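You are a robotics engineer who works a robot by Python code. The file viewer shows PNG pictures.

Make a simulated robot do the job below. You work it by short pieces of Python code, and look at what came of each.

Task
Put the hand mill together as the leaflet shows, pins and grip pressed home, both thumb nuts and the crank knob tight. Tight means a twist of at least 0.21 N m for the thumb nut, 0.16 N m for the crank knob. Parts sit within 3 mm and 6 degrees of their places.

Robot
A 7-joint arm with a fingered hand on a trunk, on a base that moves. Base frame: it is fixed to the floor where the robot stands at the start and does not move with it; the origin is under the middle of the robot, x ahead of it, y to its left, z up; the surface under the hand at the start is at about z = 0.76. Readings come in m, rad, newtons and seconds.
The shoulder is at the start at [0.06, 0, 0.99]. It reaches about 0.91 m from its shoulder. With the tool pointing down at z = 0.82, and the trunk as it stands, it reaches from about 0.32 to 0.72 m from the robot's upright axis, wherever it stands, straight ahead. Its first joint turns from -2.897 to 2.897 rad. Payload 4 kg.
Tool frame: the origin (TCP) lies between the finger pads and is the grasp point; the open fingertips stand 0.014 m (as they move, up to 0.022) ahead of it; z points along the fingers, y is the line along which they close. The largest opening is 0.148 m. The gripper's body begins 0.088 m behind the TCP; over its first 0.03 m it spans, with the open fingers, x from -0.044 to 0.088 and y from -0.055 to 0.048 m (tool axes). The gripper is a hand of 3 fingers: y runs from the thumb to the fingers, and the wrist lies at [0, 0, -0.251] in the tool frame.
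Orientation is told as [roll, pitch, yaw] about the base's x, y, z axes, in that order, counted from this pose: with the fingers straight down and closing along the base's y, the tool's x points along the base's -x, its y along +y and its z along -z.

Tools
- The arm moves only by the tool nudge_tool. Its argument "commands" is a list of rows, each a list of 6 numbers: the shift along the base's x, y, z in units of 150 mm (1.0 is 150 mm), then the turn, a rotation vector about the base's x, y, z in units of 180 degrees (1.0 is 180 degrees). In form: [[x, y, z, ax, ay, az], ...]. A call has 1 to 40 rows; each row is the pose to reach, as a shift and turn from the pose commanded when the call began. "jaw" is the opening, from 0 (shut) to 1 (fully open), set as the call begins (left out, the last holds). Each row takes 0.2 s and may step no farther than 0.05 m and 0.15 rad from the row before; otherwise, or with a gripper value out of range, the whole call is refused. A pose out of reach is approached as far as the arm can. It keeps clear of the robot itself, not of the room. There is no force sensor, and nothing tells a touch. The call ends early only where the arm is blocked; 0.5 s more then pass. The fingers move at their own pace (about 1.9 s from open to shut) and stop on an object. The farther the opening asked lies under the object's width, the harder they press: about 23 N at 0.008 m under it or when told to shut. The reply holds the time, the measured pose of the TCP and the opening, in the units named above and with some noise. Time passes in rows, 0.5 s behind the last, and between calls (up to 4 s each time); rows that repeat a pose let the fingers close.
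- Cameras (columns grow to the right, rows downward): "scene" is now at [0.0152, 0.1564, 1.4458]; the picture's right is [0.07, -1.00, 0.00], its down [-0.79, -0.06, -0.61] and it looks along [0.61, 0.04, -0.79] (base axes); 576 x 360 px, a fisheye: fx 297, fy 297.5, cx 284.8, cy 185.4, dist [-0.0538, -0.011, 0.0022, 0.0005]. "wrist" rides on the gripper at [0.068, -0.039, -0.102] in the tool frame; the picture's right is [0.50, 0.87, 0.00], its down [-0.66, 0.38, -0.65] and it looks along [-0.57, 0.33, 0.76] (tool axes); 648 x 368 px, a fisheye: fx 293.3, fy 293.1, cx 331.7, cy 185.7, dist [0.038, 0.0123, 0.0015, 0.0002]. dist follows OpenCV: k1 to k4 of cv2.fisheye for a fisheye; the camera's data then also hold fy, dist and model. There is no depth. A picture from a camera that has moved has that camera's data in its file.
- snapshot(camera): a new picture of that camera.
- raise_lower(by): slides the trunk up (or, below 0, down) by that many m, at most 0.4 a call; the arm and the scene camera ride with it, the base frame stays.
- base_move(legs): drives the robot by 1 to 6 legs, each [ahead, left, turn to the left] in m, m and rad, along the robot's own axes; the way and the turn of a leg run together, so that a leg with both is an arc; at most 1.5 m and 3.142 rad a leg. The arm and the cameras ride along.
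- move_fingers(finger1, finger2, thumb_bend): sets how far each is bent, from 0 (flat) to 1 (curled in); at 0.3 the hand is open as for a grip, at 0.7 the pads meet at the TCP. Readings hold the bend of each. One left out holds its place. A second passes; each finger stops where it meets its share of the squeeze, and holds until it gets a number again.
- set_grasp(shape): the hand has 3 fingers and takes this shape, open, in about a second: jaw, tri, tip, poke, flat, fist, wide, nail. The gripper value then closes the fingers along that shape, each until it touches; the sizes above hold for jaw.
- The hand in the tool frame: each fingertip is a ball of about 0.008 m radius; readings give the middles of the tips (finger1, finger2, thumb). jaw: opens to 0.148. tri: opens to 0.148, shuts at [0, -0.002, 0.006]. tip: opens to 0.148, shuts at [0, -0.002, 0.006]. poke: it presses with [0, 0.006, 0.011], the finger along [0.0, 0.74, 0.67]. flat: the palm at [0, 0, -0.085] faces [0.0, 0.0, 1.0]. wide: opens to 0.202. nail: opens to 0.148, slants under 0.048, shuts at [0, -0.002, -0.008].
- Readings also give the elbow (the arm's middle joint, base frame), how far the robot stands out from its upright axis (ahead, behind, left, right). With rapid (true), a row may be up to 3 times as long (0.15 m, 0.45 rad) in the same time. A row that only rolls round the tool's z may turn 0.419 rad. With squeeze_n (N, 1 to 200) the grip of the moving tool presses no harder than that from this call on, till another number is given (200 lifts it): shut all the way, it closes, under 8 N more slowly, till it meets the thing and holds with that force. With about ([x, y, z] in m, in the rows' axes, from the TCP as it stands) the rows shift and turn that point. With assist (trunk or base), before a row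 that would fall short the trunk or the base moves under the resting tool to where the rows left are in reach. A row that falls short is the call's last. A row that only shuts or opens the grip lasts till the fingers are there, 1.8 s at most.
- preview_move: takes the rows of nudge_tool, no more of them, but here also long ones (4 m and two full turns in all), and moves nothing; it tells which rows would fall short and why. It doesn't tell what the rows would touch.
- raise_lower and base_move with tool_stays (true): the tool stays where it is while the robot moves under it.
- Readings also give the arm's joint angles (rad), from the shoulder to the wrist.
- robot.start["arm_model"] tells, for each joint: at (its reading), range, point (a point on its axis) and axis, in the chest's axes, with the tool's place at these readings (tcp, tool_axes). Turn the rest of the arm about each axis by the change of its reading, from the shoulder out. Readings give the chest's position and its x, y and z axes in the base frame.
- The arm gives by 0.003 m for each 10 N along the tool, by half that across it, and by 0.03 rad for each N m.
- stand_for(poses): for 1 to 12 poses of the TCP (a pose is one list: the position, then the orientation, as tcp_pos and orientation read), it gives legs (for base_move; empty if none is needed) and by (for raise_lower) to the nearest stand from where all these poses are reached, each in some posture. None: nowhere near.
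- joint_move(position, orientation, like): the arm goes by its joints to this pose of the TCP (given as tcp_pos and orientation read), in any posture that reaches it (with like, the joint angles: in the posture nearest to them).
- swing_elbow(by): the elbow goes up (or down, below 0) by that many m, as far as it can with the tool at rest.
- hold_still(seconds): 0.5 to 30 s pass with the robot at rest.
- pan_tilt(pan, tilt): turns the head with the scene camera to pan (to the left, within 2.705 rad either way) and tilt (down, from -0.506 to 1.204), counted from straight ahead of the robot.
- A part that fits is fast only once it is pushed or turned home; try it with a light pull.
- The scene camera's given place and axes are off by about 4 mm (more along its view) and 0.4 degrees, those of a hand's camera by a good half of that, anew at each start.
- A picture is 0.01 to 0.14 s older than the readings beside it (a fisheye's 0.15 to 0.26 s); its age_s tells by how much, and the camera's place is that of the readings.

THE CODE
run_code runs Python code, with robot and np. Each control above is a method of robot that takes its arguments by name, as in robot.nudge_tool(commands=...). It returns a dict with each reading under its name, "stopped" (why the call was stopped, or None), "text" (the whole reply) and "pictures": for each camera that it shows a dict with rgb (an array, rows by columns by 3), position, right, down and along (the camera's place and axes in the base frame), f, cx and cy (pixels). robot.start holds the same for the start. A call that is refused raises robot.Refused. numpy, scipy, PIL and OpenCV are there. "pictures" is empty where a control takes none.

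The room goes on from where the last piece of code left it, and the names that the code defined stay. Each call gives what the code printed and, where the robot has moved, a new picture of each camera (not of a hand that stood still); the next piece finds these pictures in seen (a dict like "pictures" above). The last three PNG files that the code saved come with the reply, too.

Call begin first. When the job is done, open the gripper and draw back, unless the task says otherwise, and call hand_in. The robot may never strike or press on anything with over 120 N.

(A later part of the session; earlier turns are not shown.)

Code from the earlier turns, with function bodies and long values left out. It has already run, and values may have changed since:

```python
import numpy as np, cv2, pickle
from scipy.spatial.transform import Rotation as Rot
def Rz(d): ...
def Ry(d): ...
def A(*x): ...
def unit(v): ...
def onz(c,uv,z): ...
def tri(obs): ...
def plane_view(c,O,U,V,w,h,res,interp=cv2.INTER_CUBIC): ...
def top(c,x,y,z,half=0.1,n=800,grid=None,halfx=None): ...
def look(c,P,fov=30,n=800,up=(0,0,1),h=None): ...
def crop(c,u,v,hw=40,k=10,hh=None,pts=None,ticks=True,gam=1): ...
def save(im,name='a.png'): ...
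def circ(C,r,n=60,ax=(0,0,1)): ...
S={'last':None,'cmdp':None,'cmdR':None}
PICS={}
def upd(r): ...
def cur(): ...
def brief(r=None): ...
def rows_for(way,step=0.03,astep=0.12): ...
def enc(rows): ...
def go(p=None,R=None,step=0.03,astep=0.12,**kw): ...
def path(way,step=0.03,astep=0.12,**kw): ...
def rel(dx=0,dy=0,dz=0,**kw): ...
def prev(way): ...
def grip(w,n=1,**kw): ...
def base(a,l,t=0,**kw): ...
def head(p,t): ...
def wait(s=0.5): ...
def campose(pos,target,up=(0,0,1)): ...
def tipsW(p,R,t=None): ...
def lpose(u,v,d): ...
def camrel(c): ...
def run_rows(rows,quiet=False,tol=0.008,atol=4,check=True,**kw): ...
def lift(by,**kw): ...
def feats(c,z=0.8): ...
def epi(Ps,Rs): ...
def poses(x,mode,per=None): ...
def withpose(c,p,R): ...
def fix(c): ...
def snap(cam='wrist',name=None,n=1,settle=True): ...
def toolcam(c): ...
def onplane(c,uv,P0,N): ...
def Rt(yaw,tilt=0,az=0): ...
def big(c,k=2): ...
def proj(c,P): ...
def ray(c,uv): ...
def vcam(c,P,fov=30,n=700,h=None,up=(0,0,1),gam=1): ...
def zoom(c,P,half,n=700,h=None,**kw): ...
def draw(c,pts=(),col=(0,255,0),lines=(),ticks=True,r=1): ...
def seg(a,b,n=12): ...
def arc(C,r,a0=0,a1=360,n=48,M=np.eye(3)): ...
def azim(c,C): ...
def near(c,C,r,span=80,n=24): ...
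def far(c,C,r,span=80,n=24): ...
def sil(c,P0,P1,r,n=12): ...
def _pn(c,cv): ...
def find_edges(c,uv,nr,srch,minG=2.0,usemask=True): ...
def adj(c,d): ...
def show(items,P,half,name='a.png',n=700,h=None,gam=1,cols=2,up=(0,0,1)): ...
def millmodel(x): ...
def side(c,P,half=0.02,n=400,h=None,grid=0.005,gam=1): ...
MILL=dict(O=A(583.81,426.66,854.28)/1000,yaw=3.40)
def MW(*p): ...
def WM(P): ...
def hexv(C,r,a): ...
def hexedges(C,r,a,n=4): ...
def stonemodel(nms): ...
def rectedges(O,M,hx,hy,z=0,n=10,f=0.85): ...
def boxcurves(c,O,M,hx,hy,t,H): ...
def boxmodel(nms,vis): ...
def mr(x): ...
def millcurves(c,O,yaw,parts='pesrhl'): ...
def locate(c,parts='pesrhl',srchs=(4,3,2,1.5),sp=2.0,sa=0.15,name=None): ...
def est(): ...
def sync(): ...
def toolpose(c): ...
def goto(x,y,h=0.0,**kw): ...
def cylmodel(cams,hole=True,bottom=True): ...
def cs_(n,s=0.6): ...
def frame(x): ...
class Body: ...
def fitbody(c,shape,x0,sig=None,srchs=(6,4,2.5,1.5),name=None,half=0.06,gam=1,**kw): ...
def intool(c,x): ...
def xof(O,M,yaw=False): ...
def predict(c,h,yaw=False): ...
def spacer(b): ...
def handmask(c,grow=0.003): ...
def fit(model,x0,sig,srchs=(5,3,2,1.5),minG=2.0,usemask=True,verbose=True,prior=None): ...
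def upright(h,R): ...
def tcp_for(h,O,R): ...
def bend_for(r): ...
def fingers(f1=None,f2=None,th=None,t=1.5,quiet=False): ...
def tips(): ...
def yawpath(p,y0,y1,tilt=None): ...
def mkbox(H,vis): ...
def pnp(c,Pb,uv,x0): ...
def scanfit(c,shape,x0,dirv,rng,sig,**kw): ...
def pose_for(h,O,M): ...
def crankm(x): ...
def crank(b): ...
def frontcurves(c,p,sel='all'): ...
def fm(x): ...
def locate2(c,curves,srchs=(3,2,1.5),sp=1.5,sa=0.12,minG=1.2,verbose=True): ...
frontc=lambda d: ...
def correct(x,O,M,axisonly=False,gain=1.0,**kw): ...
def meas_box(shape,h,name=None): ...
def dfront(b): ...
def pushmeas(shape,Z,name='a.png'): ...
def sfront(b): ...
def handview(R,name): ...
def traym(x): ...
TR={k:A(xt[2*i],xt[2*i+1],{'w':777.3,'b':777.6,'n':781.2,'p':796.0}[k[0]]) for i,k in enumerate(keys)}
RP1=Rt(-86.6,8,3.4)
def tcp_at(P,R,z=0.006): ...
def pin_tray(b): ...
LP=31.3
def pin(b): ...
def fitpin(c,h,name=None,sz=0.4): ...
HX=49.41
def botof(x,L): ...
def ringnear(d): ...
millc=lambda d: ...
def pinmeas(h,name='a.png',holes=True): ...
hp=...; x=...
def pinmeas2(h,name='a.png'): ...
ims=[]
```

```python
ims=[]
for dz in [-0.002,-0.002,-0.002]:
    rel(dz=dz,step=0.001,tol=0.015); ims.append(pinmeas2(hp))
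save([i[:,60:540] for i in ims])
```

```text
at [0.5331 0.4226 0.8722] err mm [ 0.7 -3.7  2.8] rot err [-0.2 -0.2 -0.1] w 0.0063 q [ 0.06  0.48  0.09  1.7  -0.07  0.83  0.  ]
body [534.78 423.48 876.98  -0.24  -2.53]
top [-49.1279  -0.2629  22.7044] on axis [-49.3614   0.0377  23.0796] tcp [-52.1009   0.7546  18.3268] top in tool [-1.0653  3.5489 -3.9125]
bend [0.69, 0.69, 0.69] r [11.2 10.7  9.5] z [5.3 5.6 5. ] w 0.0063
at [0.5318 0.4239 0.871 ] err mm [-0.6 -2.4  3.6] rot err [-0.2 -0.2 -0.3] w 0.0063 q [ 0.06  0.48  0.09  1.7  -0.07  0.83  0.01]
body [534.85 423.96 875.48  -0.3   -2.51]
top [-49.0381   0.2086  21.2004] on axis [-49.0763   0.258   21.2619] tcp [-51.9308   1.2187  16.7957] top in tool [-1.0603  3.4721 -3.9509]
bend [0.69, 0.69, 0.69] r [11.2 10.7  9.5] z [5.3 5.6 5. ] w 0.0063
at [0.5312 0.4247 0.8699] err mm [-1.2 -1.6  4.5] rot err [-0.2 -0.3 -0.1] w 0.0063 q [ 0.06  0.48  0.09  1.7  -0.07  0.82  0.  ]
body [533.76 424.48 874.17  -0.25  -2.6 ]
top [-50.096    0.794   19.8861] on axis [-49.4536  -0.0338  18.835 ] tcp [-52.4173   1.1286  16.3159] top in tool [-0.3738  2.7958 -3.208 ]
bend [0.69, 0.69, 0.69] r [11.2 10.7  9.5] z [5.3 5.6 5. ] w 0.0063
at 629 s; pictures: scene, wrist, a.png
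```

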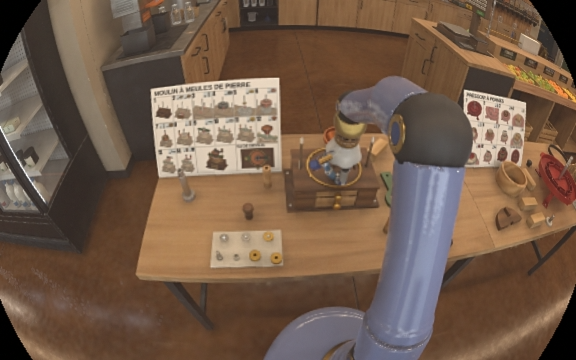

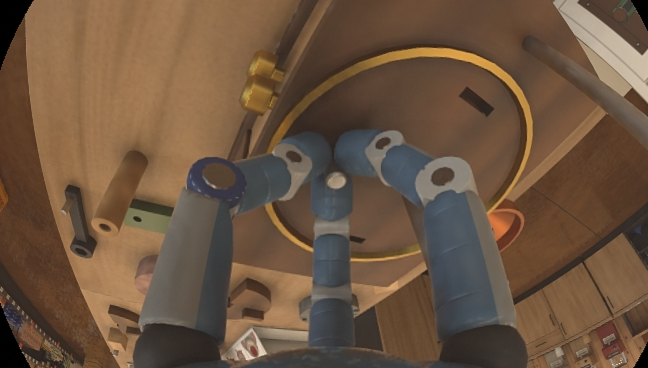

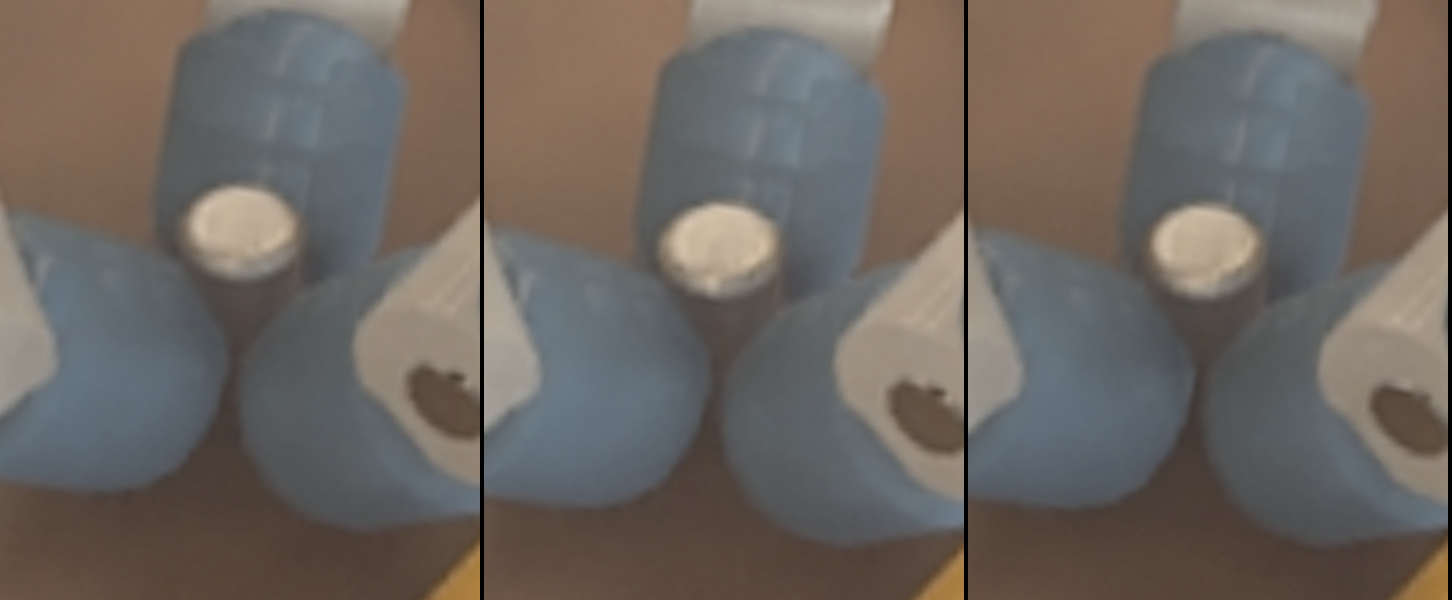

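```python
rel(dz=0.004,step=0.002,tol=0.015); grip(0.03); rel(dz=0.022,step=0.006)
def pinstand(sg,name='a.png'):
    c=snap('wrist','last',n=3); d=locate2(c,lambda d:millcurves(d,MILL['O'],MILL['yaw'],'pesrl'),verbose=False)
    shp=lambda b:[b.circ(0,3.9,14),b.far(-1.1,5,75,10)]+b.sil(-16,-4,5,8)
    x=fitbody(d,shp,np.r_[MW(sg*HX,0,20.5)*1000,0,0],[.05,.05,3,.05,.05],(3,2,1.5,1),name=name,half=0.025,gam=0.8); print('pin top',WM(x[:3]/1000)); return d,x
d,x=pinstand(-1)
```

```text
at [0.5312 0.4246 0.8703] err mm [-1.2 -1.7  0.9] rot err [-0.2 -0.2 -0.1] w 0.0063 q [ 0.06  0.48  0.09  1.7  -0.07  0.83  0.  ]
at [0.534  0.4237 0.8714] err mm [ 1.6 -2.6  2. ] rot err [-0.2 -0.3 -0.3] w 0.0335 q [ 0.06  0.48  0.09  1.7  -0.07  0.83  0.  ]
at [0.5326 0.4247 0.8912] err mm [ 0.2 -1.6 -0.2] rot err [-0.2 -0.2 -0.1] w 0.0303 q [ 0.06  0.45  0.1   1.67 -0.06  0.88  0.  ]
fit n 29 of 40 med 0.23 in0.5 0.86 sd [0.05 0.05 0.13 0.05 0.05]
body [534.5  423.74 874.9    0.    -0.  ]
pin top [-49.3959   0.0112  20.619 ]
at 633 s; pictures: scene, wrist, a.png
```

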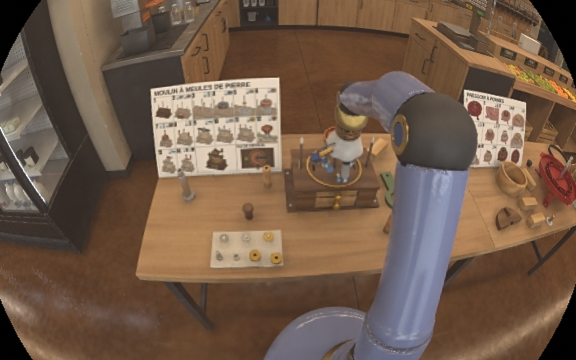

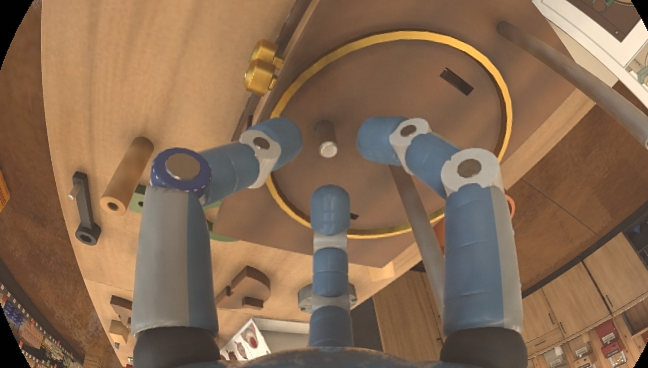

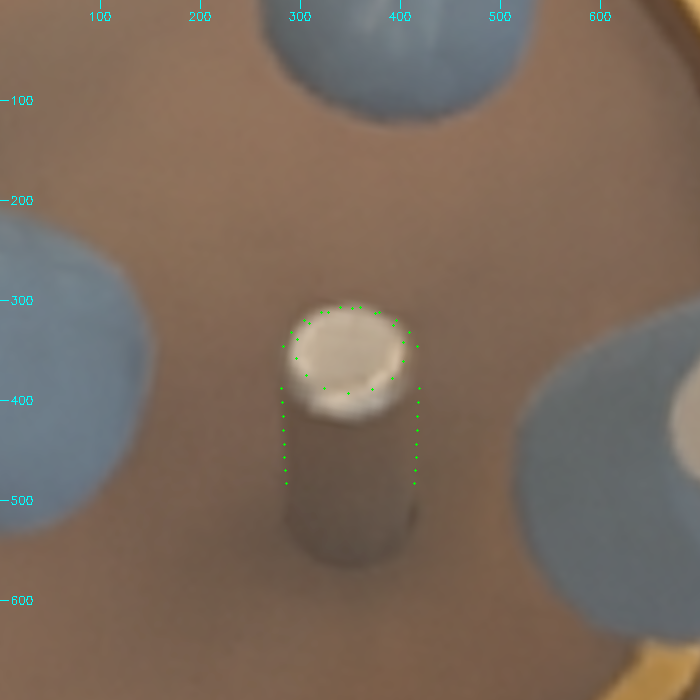

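```python
def presspin(sg,d,R,ztop,depths=(3,6,9,12)):
    off=toolpose(d)[0]-S['cmdp']
    top=MW(sg*HX,0,ztop); p0=top-R@A(0,0,0.0135)-off
    go(p0+A(0,0,0.006),step=0.004); grip(0.0,squeeze_n=25); wait(1); tips()
    for k in depths:
        go(p0-A(0,0,k/1000),step=0.0015,tol=0.016,quiet=True); wait(0.5); p,_=est(); print(k,'give',np.round((p-S['cmdp']-off)*1000,1),'tcp',WM(p)); tips()
    go(p0+A(0,0,0.008),step=0.004); grip(0.03,squeeze_n=10)
presspin(-1,d,RP1,20.6)
d,x=pinstand(-1)
```

```text
at [0.5323 0.4226 0.8939] err mm [-0.2 -2.3  0.1] rot err [-0.2 -0.2 -0.1] w 0.0303 q [ 0.06  0.45  0.1   1.67 -0.06  0.89 -0.  ]
at [0.5324 0.4226 0.8939] err mm [-0.1 -2.3  0.1] rot err [-0.2 -0.2 -0.1] w 0.0 q [ 0.06  0.45  0.1   1.67 -0.06  0.89 -0.  ]
bend [0.71, 0.71, 0.7] r [6.1 7.  6.2] z [6.2 6.  5. ] w 0.0
3 give [ 0.1 -0.1  4. ] tcp [-51.2045  -0.1343  34.9237]
bend [0.7, 0.7, 0.7] r [7.8 7.3 4.7] z [6.4 6.  4.5] w 0.0
6 give [-0.1 -0.2  6.9] tcp [-51.3606  -0.1994  34.8646]
bend [0.7, 0.7, 0.7] r [6.7 7.3 4.5] z [5.9 6.  5.3] w 0.0
9 give [-0.2  0.6 10. ] tcp [-51.451    0.5792  34.9625]
bend [0.7, 0.7, 0.7] r [6.7 7.3 4.5] z [5.9 6.  5.3] w 0.0
12 give [-0.6  0.9 11.2] tcp [-51.8495   0.9147  33.2   ]
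bend [0.7, 0.7, 0.7] r [6.7 7.3 4.5] z [5.9 6.  5.3] w 0.0
at [0.5317 0.4231 0.8973] err mm [-0.8 -1.8  1.5] rot err [-0.2  0.   0. ] w 0.0 q [ 0.06  0.44  0.1   1.67 -0.06  0.9  -0.  ]
at [0.5317 0.4231 0.8972] err mm [-0.8 -1.8  1.4] rot err [-0.2  0.   0. ] w 0.0302 q [ 0.06  0.44  0.1   1.67 -0.06  0.9  -0.  ]
fit n 34 of 40 med 0.27 in0.5 0.79 sd [0.05 0.05 0.14 0.05 0.05]
body [534.47 423.71 875.92  -0.     0.  ]
pin top [-49.4308  -0.0184  21.6421]
at 645 s; pictures: scene, wrist, a.png
```

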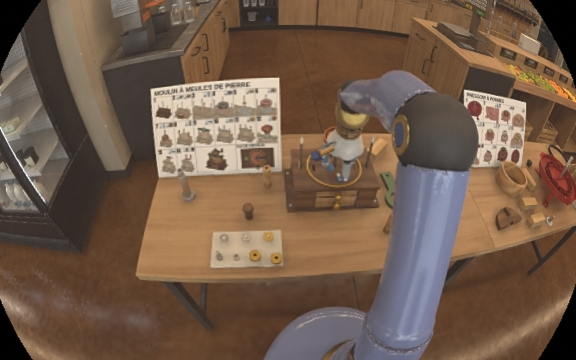

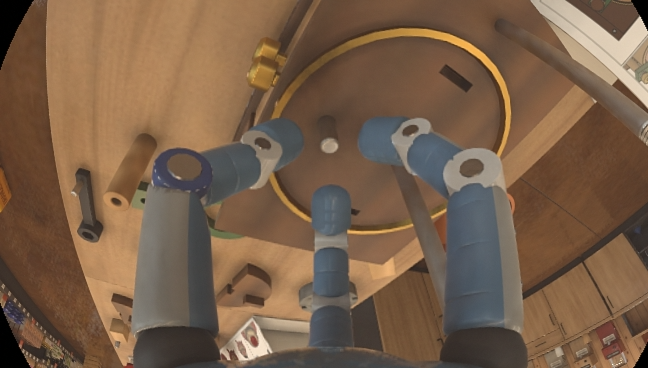

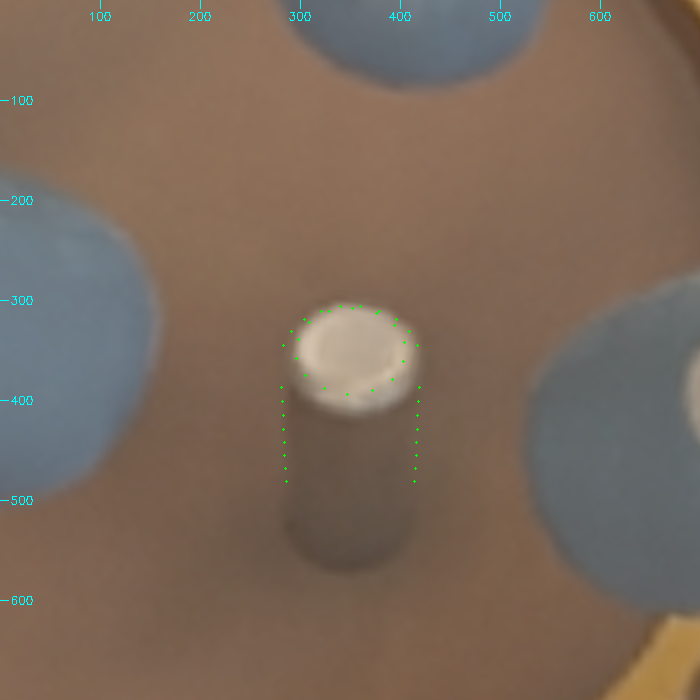

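```python
RP2=Rt(-146.6,8,183.4)
path([(MW(-60,0,60),None,0.015),(MW(-150,0,80),None),(A(0.36,0.70,0.93),RP2)])
def pickpin(P,R):
    go(tcp_at(P+A(0,0,0.02),R),R,step=0.02)
    c=snap('wrist','p1',n=3); x=fitbody(c,pin_tray,np.r_[P*1000,0,0],[2,2,.4,.5,.5],(3,2,1.5)); off=toolpose(c)[0]-S['cmdp']
    go(tcp_at(x[:3]/1000+A(0,0,-0.009),R)-off,step=0.006)
    c=snap('wrist','p2',n=2); x=fitbody(c,pin_tray,x,[2,2,.4,.3,.3],(3,2,1.5)); p,Rr=toolpose(c); e=x[:3]/1000+A(0,0,-0.009)-(p+Rr@A(0,0,0.006)); print('err',e*1000)
    assert np.linalg.norm(e)<0.004
    if np.linalg.norm(e)>0.001: go(S['cmdp']+e,step=0.003)
    c=snap('wrist','p2',n=2); x=fitbody(c,pin_tray,x,[2,2,.4,.3,.3],(3,2,1.5)); h0=intool(c,x); print('before closing',h0[0]*1000)
    grip(0.018); grip(0.0); wait(1.5); tips()
    rel(dz=0.02,step=0.004); tips(); c=snap('wrist','p4',n=3)
    save([crop(PICS[k],332,165,55,4,ticks=True) for k in('p2','p4')]); return h0
h0=pickpin(TR['pinA']/1000,RP2)
```

```text
at [0.3585 0.6982 0.929 ] err mm [-1.5 -1.8 -1. ] rot err [-0.2  0.2  0.3] w 0.0304 q [-0.48  0.39  0.22  1.65 -0.    1.23  1.68]
at [0.3379 0.7358 0.8234] err mm [-0.4 -1.6  1.5] rot err [-0.4  0.1  0.2] w 0.0304 q [-0.58  0.56  0.22  1.75 -0.03  0.96  1.77]
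fit n 50 of 54 med 0.41 in0.5 0.58 sd [0.18 0.23 0.36 0.34 0.34]
body [336.87 737.77 796.5    0.78  -0.4 ]
at [0.3401 0.736  0.7936] err mm [ 2.2 -2.5  0.3] rot err [-0.1  0.2  0.3] w 0.0304 q [-0.58  0.61  0.21  1.76 -0.04  0.89  1.77]
fit n 48 of 54 med 0.43 in0.5 0.52 sd [0.19 0.25 0.32 0.26 0.25]
body [337.58 737.27 796.81   0.74  -0.45]
err [-0.8535  0.7518  0.666 ]
at [0.3372 0.7368 0.7943] err mm [ 0.1 -2.5  0.3] rot err [-0.1  0.2  0.3] w 0.0304 q [-0.59  0.61  0.21  1.76 -0.04  0.89  1.77]
fit n 49 of 54 med 0.34 in0.5 0.63 sd [0.17 0.23 0.29 0.26 0.25]
body [336.68 737.55 796.87   0.9   -0.27]
before closing [-0.2419 -0.7329 -3.823 ]
at [0.3373 0.7368 0.7942] err mm [ 0.2 -2.5  0.2] rot err [-0.1  0.2  0.3] w 0.0183 q [-0.59  0.61  0.21  1.76 -0.04  0.89  1.77]
at [0.3375 0.7369 0.7941] err mm [ 0.4 -2.4  0.1] rot err [-0.1  0.2  0.3] w 0.0068 q [-0.59  0.61  0.21  1.76 -0.04  0.89  1.77]
bend [0.69, 0.69, 0.68] r [10.8 10.5  9.5] z [5.7 5.8 5.3] w 0.0055
at [0.3374 0.7367 0.8146] err mm [ 0.3 -2.6  0.6] rot err [-0.1  0.2  0.3] w 0.0054 q [-0.56  0.58  0.23  1.75 -0.04  0.94  1.78]
bend [0.69, 0.69, 0.68] r [10.8 10.5  9.5] z [5.7 5.8 5.3] w 0.0054
at 660 s; pictures: scene, wrist, a.png
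```

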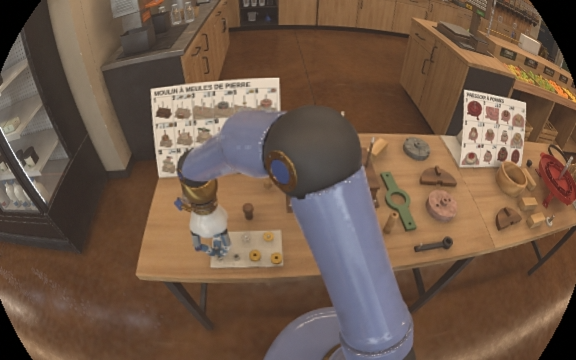

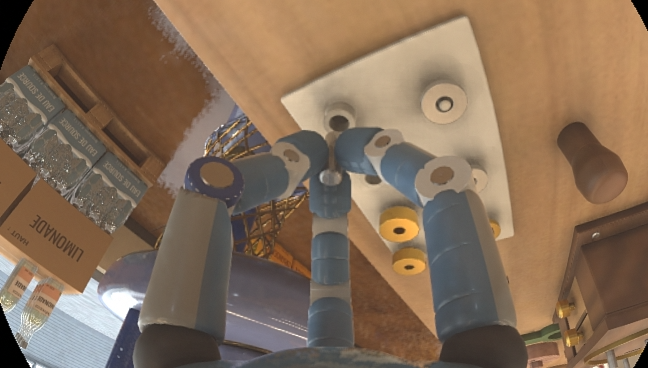

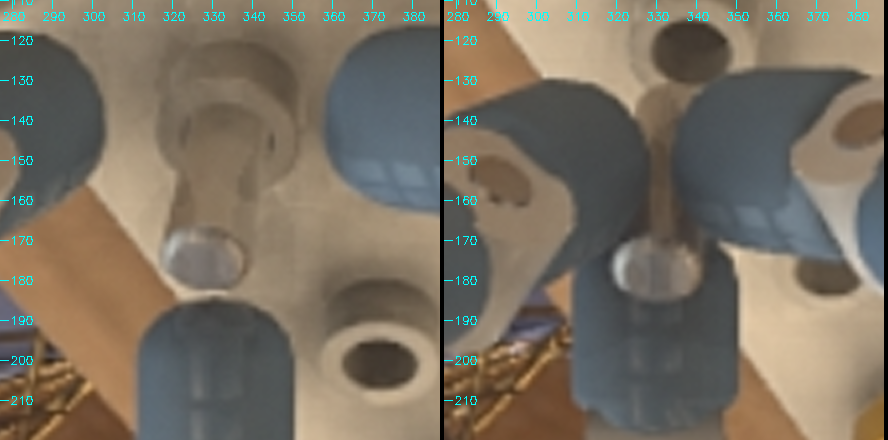

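```python
path([(A(0.34,0.735,0.90),None),(A(0.40,0.55,0.97),None)])
lift(0.13); goto(0.0,0.42)
way=[(MW(-100,20,245),RP2),(MW(62,0,245),RP2),(MW(60,0,100),RP2,0.02),(MW(HX,0,60),RP2,0.012),(MW(HX,0,40),RP2,0.008)]
prev(way)
path(way[:2]); c=snap('wrist','last'); d=locate2(c,millc); print(WM(toolpose(d)[0]))
path(way[2:])
c=snap('wrist','p5',n=3); d=locate2(c,millc)
hp=(A(-0.0003,0.0,-0.0035),h0[1]); x,hp=fitpin(d,hp); x,hp=pinmeas(hp)
```

```text
at [0.4006 0.5475 0.9703] err mm [ 0.6 -2.5  0.3] rot err [-0.   0.2  0.1] w 0.0063 q [-0.22  0.25  0.11  1.71  0.01  1.32  1.31]
t 664.3 tcp [0.3993, 0.5499, 1.1007] rpy [  -4.    -7.2 -146.2] w 0.0058 bend [0.68, 0.69, 0.68] q [-0.2   0.26  0.13  1.71  0.    1.32  1.31] stop None
t 665.4 tcp [0.4357, 0.5485, 1.1003] rpy [  -4.    -7.2 -146. ] w 0.0055 bend [0.68, 0.69, 0.69] q [-0.2   0.25  0.13  1.71  0.    1.32  1.31] stop None
[0.0028, 0.4198, -0.002]
every row is in reach
fingertips at the last pose, as now bent (base frame): [[0.644, 0.429, 0.887], [0.628, 0.419, 0.89], [0.628, 0.436, 0.89]]
at [0.6463 0.429  1.0988] err mm [ 0.6 -1.3 -0.5] rot err [-0.2  0.   0.2] w 0.0063 q [-0.02  1.02  0.02  0.4  -0.02  1.86  1.01]
fit n 166 of 240 med 0.11 in0.5 0.96 sd [0.5  0.39 0.45 0.06 0.08 0.06]
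camera correction [-0.16 -0.04  0.69 -0.03  0.01 -0.09]
[ 62.4728  -0.5415 245.467 ]
at [0.6342 0.4295 0.8956] err mm [ 1.1 -0.1  1.3] rot err [-0.2  0.   0.2] w 0.0069 q [-0.02  1.03  0.    1.04 -0.01  1.22  1.01]
fit n 100 of 240 med 0.18 in0.5 0.95 sd [0.17 0.18 0.21 0.04 0.06 0.07]
camera correction [ 0.13 -0.28  0.35  0.06 -0.01 -0.01]
fit n 29 of 34 med 0.25 in0.5 0.72 sd [0.26 0.34 0.38 0.45 0.8 ]
body [635.43 428.37 898.75   0.43   0.88]
top in tool [-0.4002  1.2359 -3.5706] axis at tips [0.6164 1.7219 5.5   ] tips mean [0.3667 1.     5.7333]
fit n 28 of 34 med 0.21 in0.5 0.64 sd [0.23 0.34 0.37 0.57 1.28]
body [634.74 427.63 898.85   1.32  -2.37]
top in tool [-1.2856  1.5352 -3.549 ] axis at tips [0.2493 2.1894 5.5   ] tips mean [0.3667 1.     5.7333]
bottom in mill [52.2378 -1.4142 13.3082] top [50.902  -2.0548 44.5731]
at 673 s; pictures: scene, wrist, a.png
```

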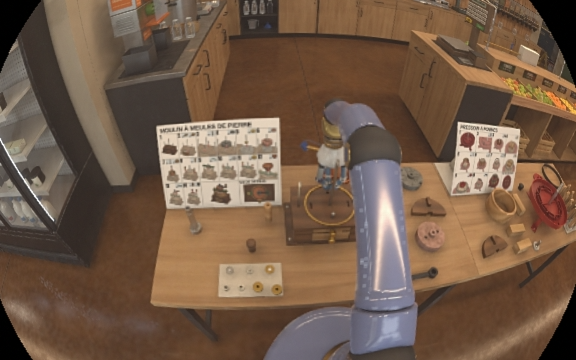

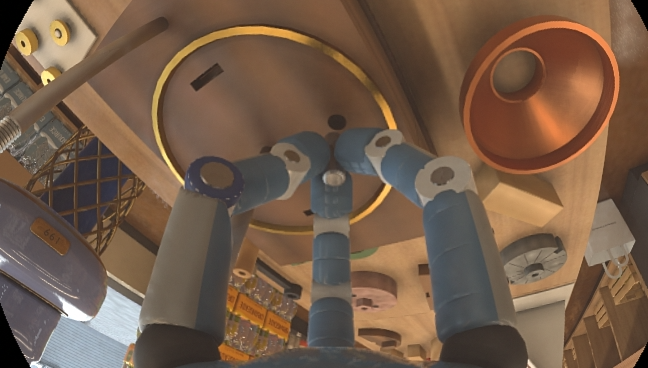

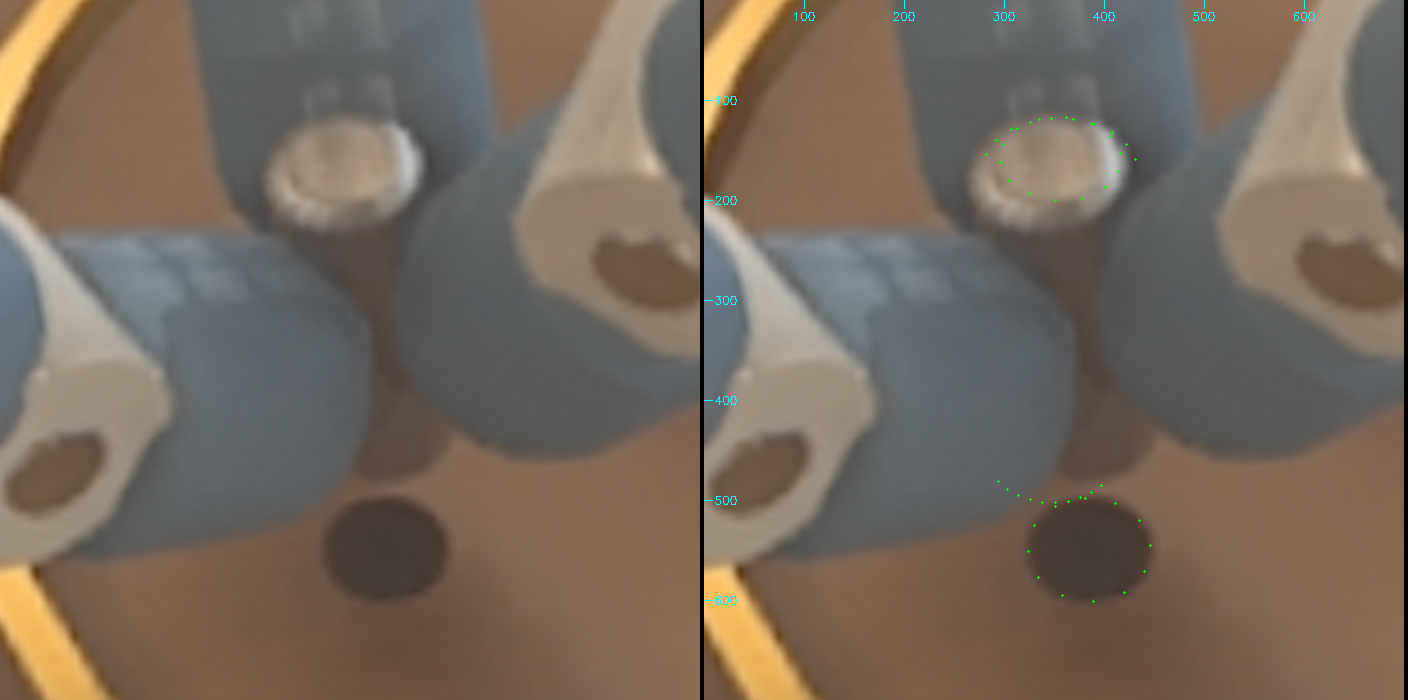

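```python
c=PICS['last']; d=locate2(c,millc,verbose=False)
v=zoom(d,botof(x,LP*0.6),0.025,700)
Tp=onz(v,(343,166),x[2]/1000); Bp=onz(v,(391,431),x[2]/1000-0.0301)
z=unit(Tp-Bp); print(z); x0=xof(Tp,Rot.from_rotvec(np.cross([0,0,1],z)).as_matrix()); print(x0)
def pin(b): return [b.far(-1.1,5,85,12),b.near(-1.1,5,85,12),b.near(-LP+1.1,5,38,9)]
def fitpin(c,h,name=None,sz=0.3):
    x=fitbody(c,pin,predict(c,h),[1,1,sz,2,2],(1.5,1.0),usemask=False,name=name,half=0.022,minG=1.5); h=intool(c,x)
    ax=h[1][:,2]; t=(0.0055-h[0][2])/ax[2]; print('top in tool',h[0]*1000,'axis at tips',(h[0]+t*ax)*1000,'tips mean',np.mean(c['tips'],0)*1000); return x,h
hp=intool(d,x0); x,hp=pinmeas(hp)
```

```text
[ 0.1198 -0.0324  0.9923]
[635.8809 427.7891 898.8531   1.8576   6.8628]
fit n 30 of 33 med 0.16 in0.5 0.97 sd [0.16 0.22 0.27 0.34 0.53]
body [635.57 427.21 898.77   2.31   6.65]
top in tool [-0.7973  2.3845 -3.5912] axis at tips [-0.38    2.1107  5.5   ] tips mean [0.3667 1.     5.7333]
bottom in mill [48.16   -1.044  13.4312] top [51.7046 -2.5182 44.4949]
at 674 s; pictures: scene, wrist, a.png
```

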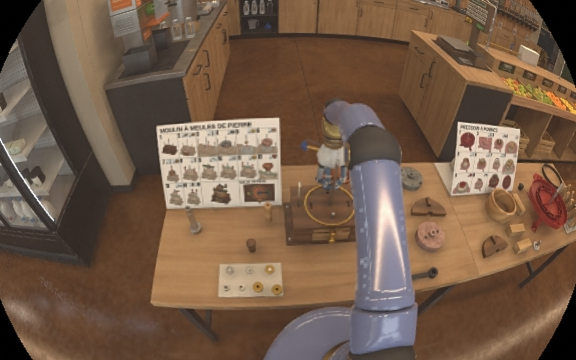

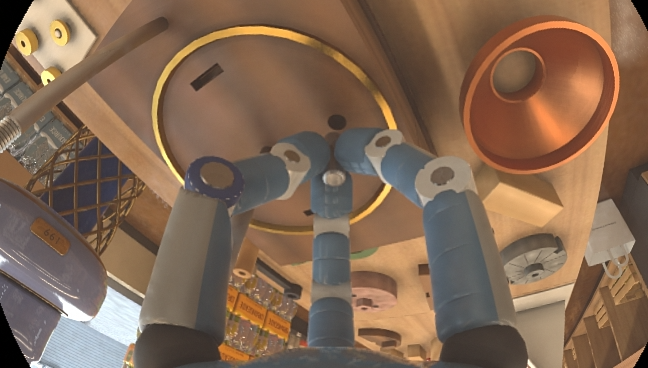

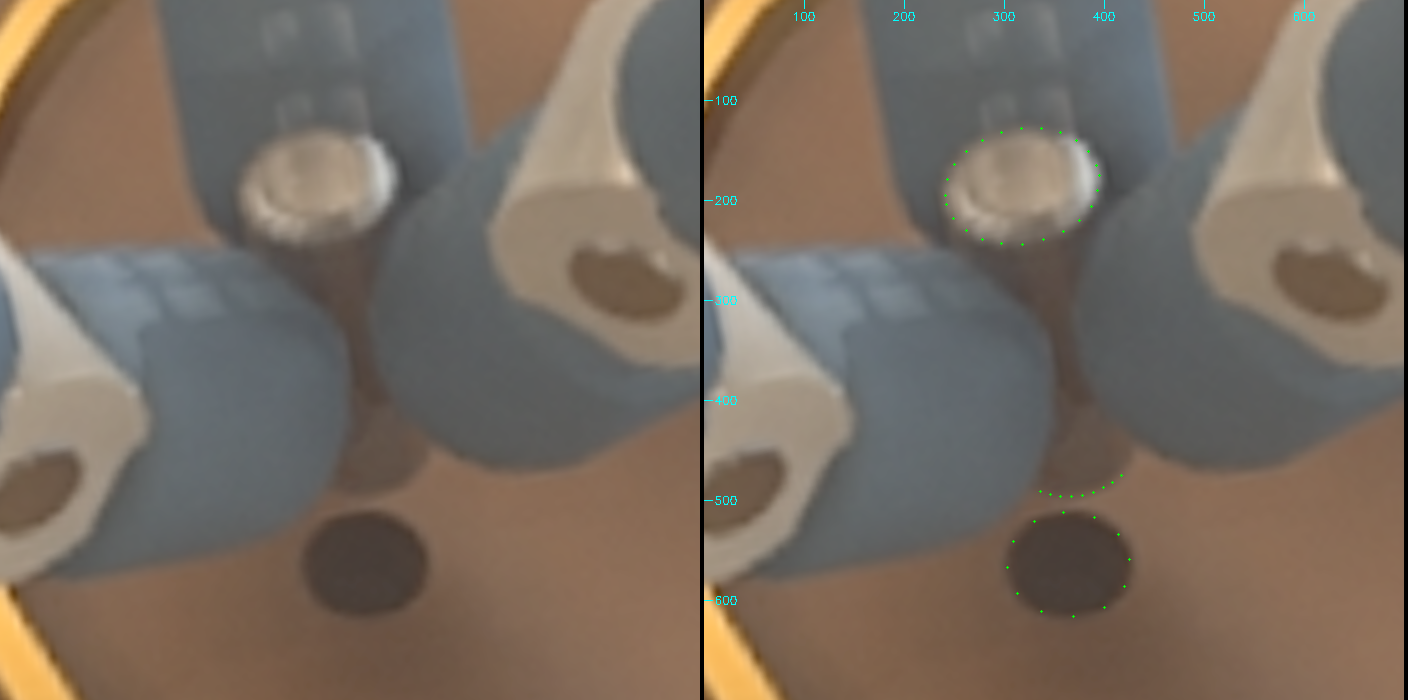

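```python
def palmclear(p,R,rs=0.005,ztop=1.046):
    "least gap between the palm/wrist outline and the spindle"
    prof=[(-0.085,0.042),(-0.092,0.047),(-0.105,0.048),(-0.125,0.041),(-0.145,0.031),(-0.18,0.031),(-0.2,0.038),(-0.25,0.04)]
    g=9
    for z,r in prof:
        for P in circ(p+R@A(0,0,z),r,72,R[:,2]):
            dr=np.hypot(*(P-MILL['O'])[:2])-rs; dz=max(0,P[2]-ztop); g=min(g,np.hypot(max(dr,0),dz) if dr>0 or dz>0 else dr)
    return g*1000
Mt=Rz(3.4)@Ry(3.3)
for Z in [6,2.5]:
    correct(x,MW(HX,0,Z)+Mt[:,2]*LP/1000,Mt,axisonly=True,step=0.003,astep=0.03); x,hp=pinmeas(hp); print('palm gap',palmclear(*toolpose(locate2(PICS['last'],millc,verbose=False))))
```

```text
at [0.6336 0.4305 0.8868] err mm [ 0.8 -1.4  0. ] rot err [0.  0.  0.1] w 0.0061 q [-0.05  0.98 -0.02  1.14 -0.04  1.1   1.05]
fit n 32 of 33 med 0.09 in0.5 0.88 sd [0.15 0.24 0.27 0.43 0.64]
body [634.5  429.37 890.75   0.04   3.33]
top in tool [-0.8414  2.4539 -3.4613] axis at tips [-0.4124  2.1732  5.5   ] tips mean [0.3667 1.     5.7333]
bottom in mill [48.9509 -0.1689  5.2192] top [50.7628 -0.2969 36.4665]
palm gap 6.198388354026208
at [0.6329 0.4309 0.8849] err mm [-0.3 -1.3  0.8] rot err [0.2 0.  0.1] w 0.0061 q [-0.05  0.99 -0.02  1.14 -0.04  1.1   1.05]
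fit n 32 of 33 med 0.09 in0.5 0.88 sd [0.15 0.23 0.27 0.45 0.66]
body [634.52 429.52 888.6    0.48   2.42]
top in tool [-0.9625  2.3274 -3.3937] axis at tips [-0.3822  2.0692  5.5   ] tips mean [0.6667 0.7    5.7667]
bottom in mill [49.4862  0.1932  3.0532] top [50.7897 -0.1478 34.3242]
palm gap 6.392400829068403
at 676 s; pictures: scene, wrist, a.png
```

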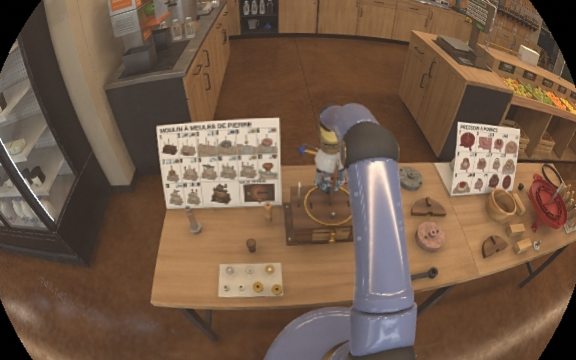

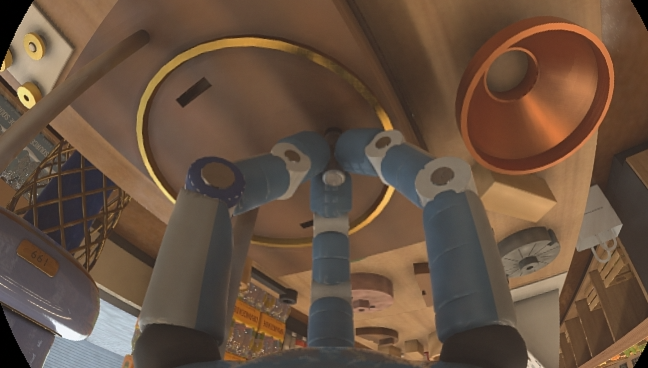

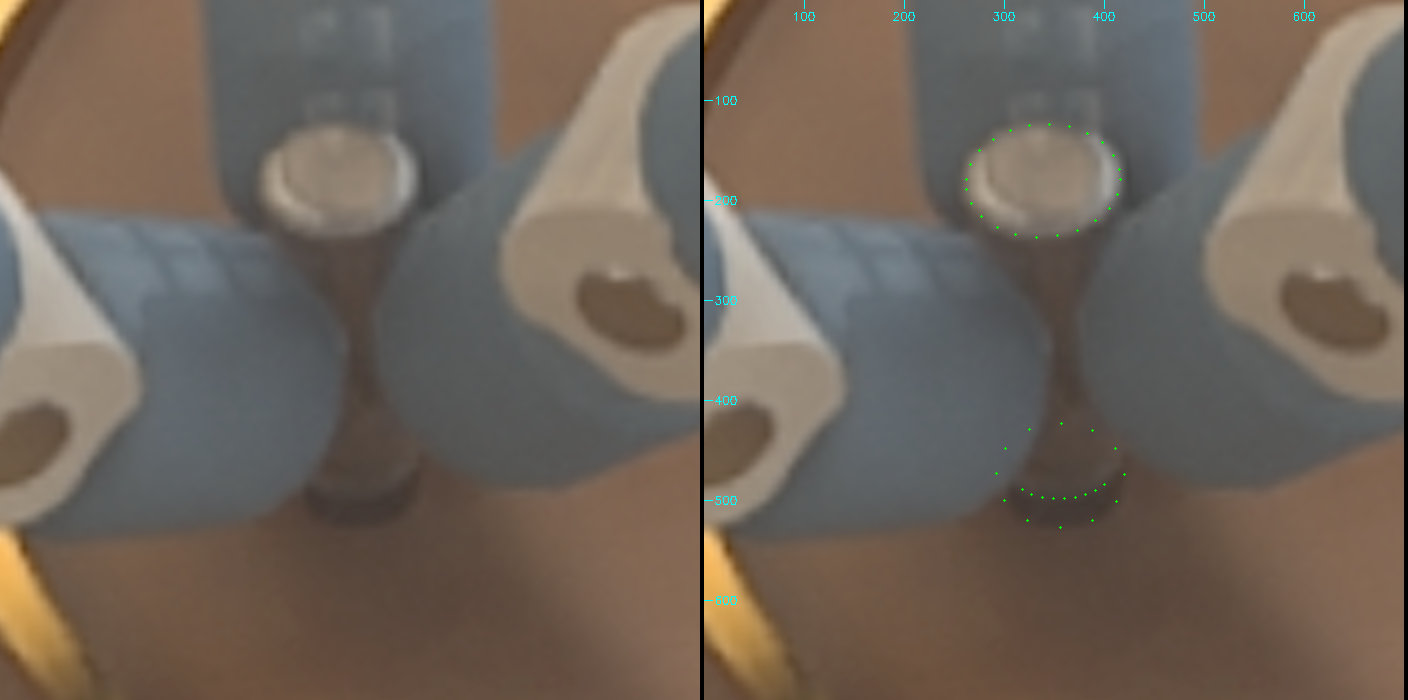

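```python
def pinmeas2(h):
    c=snap('wrist','last',n=3); d=locate2(c,lambda d:millcurves(d,MILL['O'],MILL['yaw'],'pesrl'),verbose=False)
    top=lambda b:[b.far(-1.1,5,85,12),b.near(-1.1,5,85,12)]
    x=fitbody(d,top,predict(d,h),[1,1,1,.01,.01],(3,2,1.5,1.0),usemask=False,minG=1.5,verbose=False)
    dv=unit(x[:3]/1000-d['position']); a=MW(np.sign(WM(x[:3]/1000)[0])*HX,0,0); t=((a-d['position'])[:2]@dv[:2])/(dv[:2]@dv[:2]); P=WM(d['position']+t*dv)
    print('on axis',P,'tcp',WM(toolpose(d)[0]),'top in tool',intool(d,x)[0]*1000,'give',(toolpose(d)[0]-S['cmdp'])*1000)
    return zoom(d,MW(P[0],0,14),0.025,600,gam=0.8)['rgb'],P
ims=[]
for dx,dz in [(0,-0.003),(0,-0.002),(-0.0005,-0.002),(-0.0005,-0.002)]:
    rel(dx=dx,dz=dz,step=0.001,quiet=True); im,P=pinmeas2(hp); ims.append(im)
save([i[:,120:480] for i in ims])
```

```text
body [634.57 429.51 885.64   0.51   2.47]
on axis [50.5048 -0.6997 30.7214] tcp [50.5237  2.2441 28.4099] top in tool [-1.2096  2.2431 -2.8522] give [ 0.9232 -0.2772  1.6209]
body [633.9  428.73 883.44   0.52   2.48]
on axis [50.3275 -0.5878 29.5492] tcp [49.878   1.4886 26.1094] top in tool [-1.2779  2.1906 -2.9496] give [ 0.3234 -1.0697  1.3204]
body [633.4  429.31 881.96   0.48   2.49]
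on axis [49.7204 -0.1998 27.793 ] tcp [49.6816  2.0714 24.686 ] top in tool [-1.4856  2.0305 -2.8691] give [ 0.5929 -0.4995  1.8971]
body [632.78 429.31 880.77   0.47   2.38]
on axis [49.269   0.0906 26.9081] tcp [49.1975  2.1415 23.3944] top in tool [-1.6234  1.9998 -2.9532] give [ 0.6055 -0.4583  2.6054]
at 683 s; pictures: scene, wrist, a.png
```

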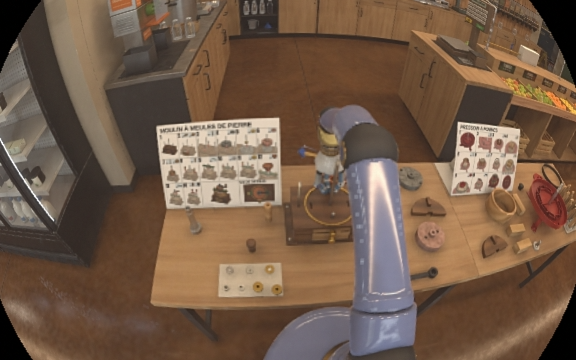

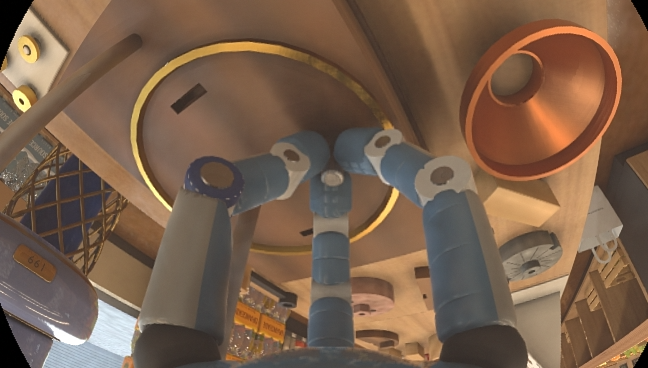

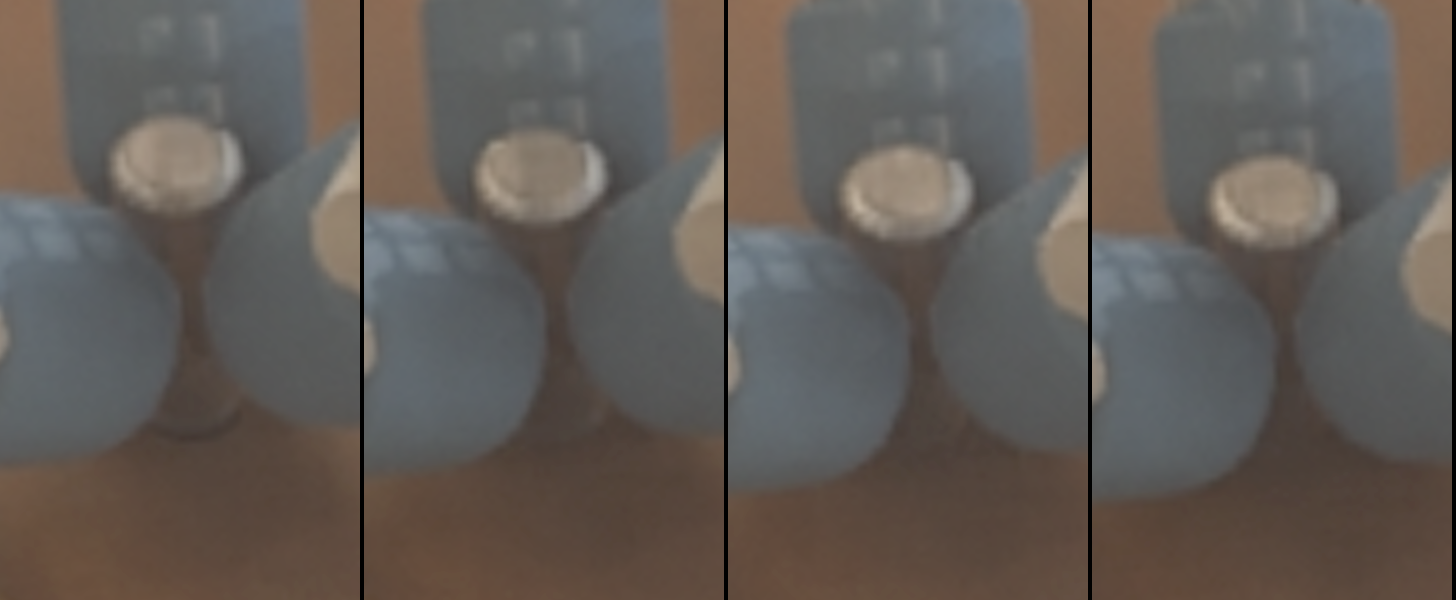

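```python
for dz in [-0.003,-0.003,-0.003,-0.002]:
    rel(dz=dz,step=0.001,quiet=True,tol=0.015); im,P=pinmeas2(hp)
    if P[2]<21.5: break
rel(dz=0.004,step=0.002,tol=0.015); grip(0.03)
path([(S['cmdp']+A(0.001,0,0.02),None)],step=0.006); go(S['cmdp'],RP2,astep=0.03)
d,x=pinstand(1,'b.png')
presspin(1,d,RP2,WM(x[:3]/1000)[2],(4,8,11))
d,x=pinstand(1)
```

```text
body [632.68 429.16 879.28   0.49   2.34]
on axis [49.2551  0.0999 25.6003] tcp [49.4054  2.0861 21.4875] top in tool [-1.9838  1.9148 -3.3389] give [ 0.8163 -0.5013  3.6985]
body [633.49 429.36 878.18   0.5    2.29]
on axis [49.7668 -0.2276 23.927 ] tcp [49.8114  2.2414 19.8236] top in tool [-1.6743  2.1247 -3.9393] give [ 1.2124 -0.3221  5.0346]
body [632.5  428.87 874.47   0.45   2.21]
on axis [49.2354  0.1112 21.1299] tcp [49.1289  2.035  16.2927] top in tool [-2.0604  2.1529 -3.7226] give [ 0.5433 -0.5686  4.5037]
at [0.6332 0.4312 0.8704] err mm [ 1.  -1.   0.3] rot err [0.3 0.2 0. ] w 0.0068 q [-0.05  1.01 -0.02  1.15 -0.04  1.07  1.05]
at [0.6314 0.431  0.8709] err mm [-0.8 -1.2  0.8] rot err [0.3 0.2 0. ] w 0.0326 q [-0.05  1.01 -0.02  1.15 -0.04  1.07  1.05]
at [0.6329 0.4312 0.891 ] err mm [-0.3 -1.   0.9] rot err [0.3 0.2 0. ] w 0.0307 q [-0.05  0.98 -0.02  1.15 -0.04  1.1   1.04]
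at [0.6331 0.4313 0.8908] err mm [-0.1 -0.9  0.7] rot err [ 0.2 -0.2 -0. ] w 0.0306 q [-0.02  1.02  0.    1.05 -0.    1.2   1.01]
fit n 33 of 40 med 0.32 in0.5 0.64 sd [0.05 0.05 0.13 0.05 0.05]
body [633.13 429.59 874.94   0.    -0.  ]
pin top [49.4103 -0.0014 20.6605]
at [0.6356 0.4298 0.8949] err mm [0.7 0.  0.9] rot err [ 0.1 -0.3 -0.1] w 0.0306 q [-0.02  1.03  0.    1.03 -0.    1.22  1.01]
at [0.6355 0.4299 0.8949] err mm [0.6 0.1 0.9] rot err [ 0.  -0.2 -0. ] w 0.0 q [-0.02  1.03  0.    1.03 -0.    1.22  1.01]
bend [0.71, 0.71, 0.7] r [5.6 6.2 5.4] z [5.3 7.  6.7] w 0.0
4 give [ 0.2 -0.   3.9] tcp [51.4646 -0.0122 33.9398]
bend [0.7, 0.7, 0.7] r [6.5 6.8 6.8] z [6.9 7.6 7.4] w 0.0
8 give [ 0.  -1.6  7.6] tcp [51.2431 -1.5746 33.6335]
bend [0.7, 0.7, 0.7] r [6.5 6.8 7.7] z [6.9 7.6 5.9] w 0.0
11 give [ 0.2 -1.4 10.3] tcp [51.4195 -1.4504 33.3483]
bend [0.7, 0.7, 0.7] r [6.5 6.8 7.7] z [6.9 7.6 5.9] w 0.0
at [0.6345 0.4271 0.8963] err mm [-0.4 -2.7  0.3] rot err [ 0.1 -0.1 -0.1] w 0.0 q [-0.02  1.02  0.    1.03 -0.    1.22  1.01]
at [0.6345 0.4271 0.8961] err mm [-0.4 -2.7  0.1] rot err [ 0.1 -0.1 -0.1] w 0.0302 q [-0.02  1.02  0.    1.03 -0.    1.22  1.01]
fit n 28 of 40 med 0.33 in0.5 0.75 sd [0.05 0.05 0.17 0.05 0.05]
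body [633.11 429.61 875.49   0.     0.  ]
pin top [49.3887  0.0176 21.2066]
at 704 s; pictures: scene, wrist, b.png, a.png
```

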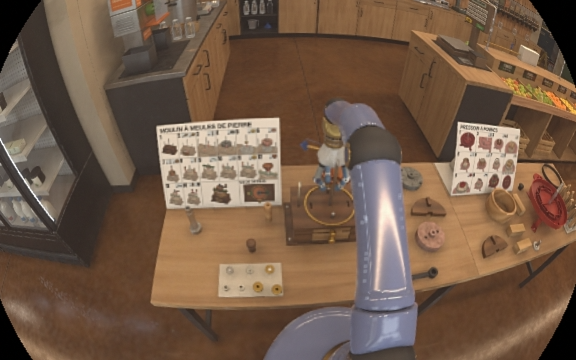

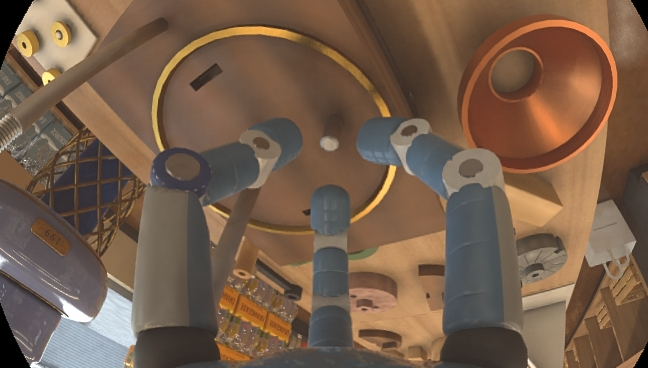

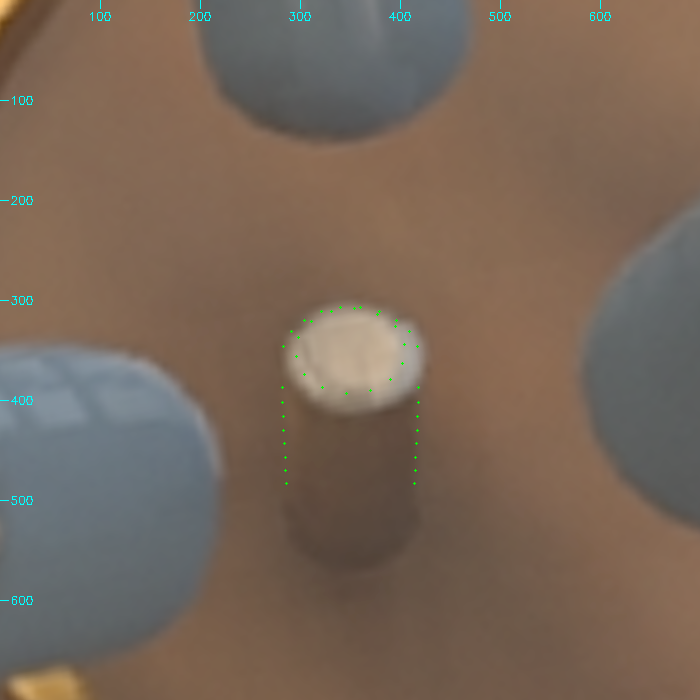

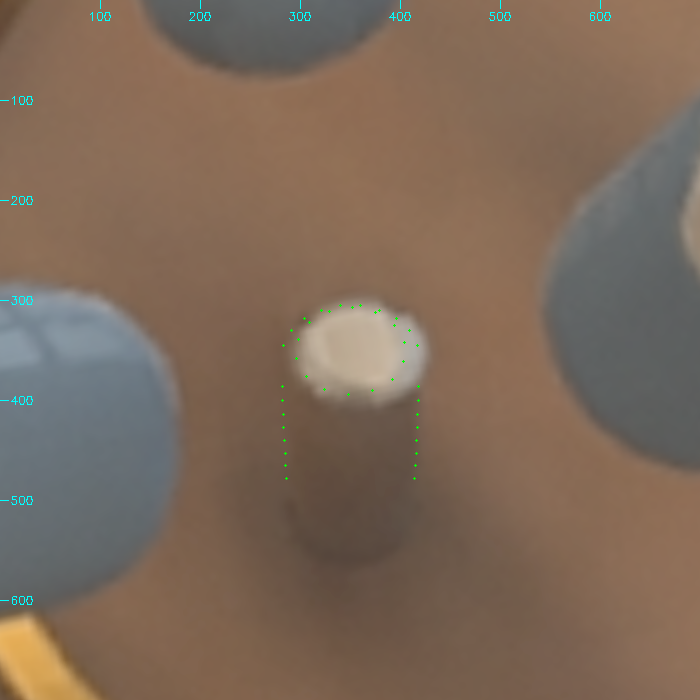

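```python
path([(MW(60,0,70),None,0.012),(MW(64,0,235),None,0.02),(MW(-120,-60,235),Rt(-90)),(MW(-130,-150,200),Rt(-30))])
upd(robot.set_grasp(shape='jaw')); grip(0.06,squeeze_n=23)
fingers(0.31,0.31,0.55,3)
rel(dz=0.0005,jaw=0.025/0.148,quiet=True); tips()
for i in range(3): wait(0.5); tips()
print('---')
fingers(0.31,0.31,0.55,3)
fingers(0.7,0.7,0.62,0); 
for i in range(3): wait(0.5); tips()
# notch direction of the bed stone
for nm in['gr1','gr2']:
    pass
save([top(PICS[nm],0.7767,0.0664,0.7844,0.07,700,grid=0.02) for nm in['gr1','gr2']])
```

```text
at [0.465  0.2683 1.0548] err mm [ 2.1 -0.9  0.5] rot err [ 0.  -0.   0.2] w 0.0307 q [ 0.54  0.3   0.22  1.79 -0.08  1.06 -1.34]
at [0.4645 0.2682 1.0547] err mm [ 1.6 -1.   0.4] rot err [-0.   0.   0.1] w 0.0585 q [ 0.54  0.3   0.22  1.79 -0.08  1.06 -1.34]
bend [0.31, 0.31, 0.55] r [80.6 79.9 34.3] z [6.3 7.2 5.6] w 0.0873
bend [0.66, 0.66, 0.64] r [17.5 16.6 16.6] z [3.2 3.7 4.1] w 0.025
bend [0.63, 0.63, 0.63] r [20.3 20.5 20.6] z [6.  5.8 6. ] w 0.0249
bend [0.63, 0.63, 0.63] r [20.3 20.5 20.6] z [6.  5.8 6. ] w 0.025
bend [0.63, 0.63, 0.63] r [20.3 20.5 20.6] z [6.  5.8 6. ] w 0.025
---
bend [0.31, 0.31, 0.55] r [80.1 80.5 35.1] z [5.4 5.8 6.5] w 0.0871
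bend [0.55, 0.55, 0.62] r [31.5 33.5 24.2] z [10.5  9.7  6.5] w 0.0339
bend [0.65, 0.66, 0.62] r [15.9 14.9 24.2] z [7.6 8.  6.5] w 0.018
bend [0.7, 0.7, 0.62] r [ 8.   7.7 24.2] z [6.2 5.9 6.5] w 0.0129
bend [0.69, 0.7, 0.62] r [ 8.   7.7 24.2] z [6.2 5.9 6.5] w 0.013
at 729 s; pictures: scene, wrist, a.png
```

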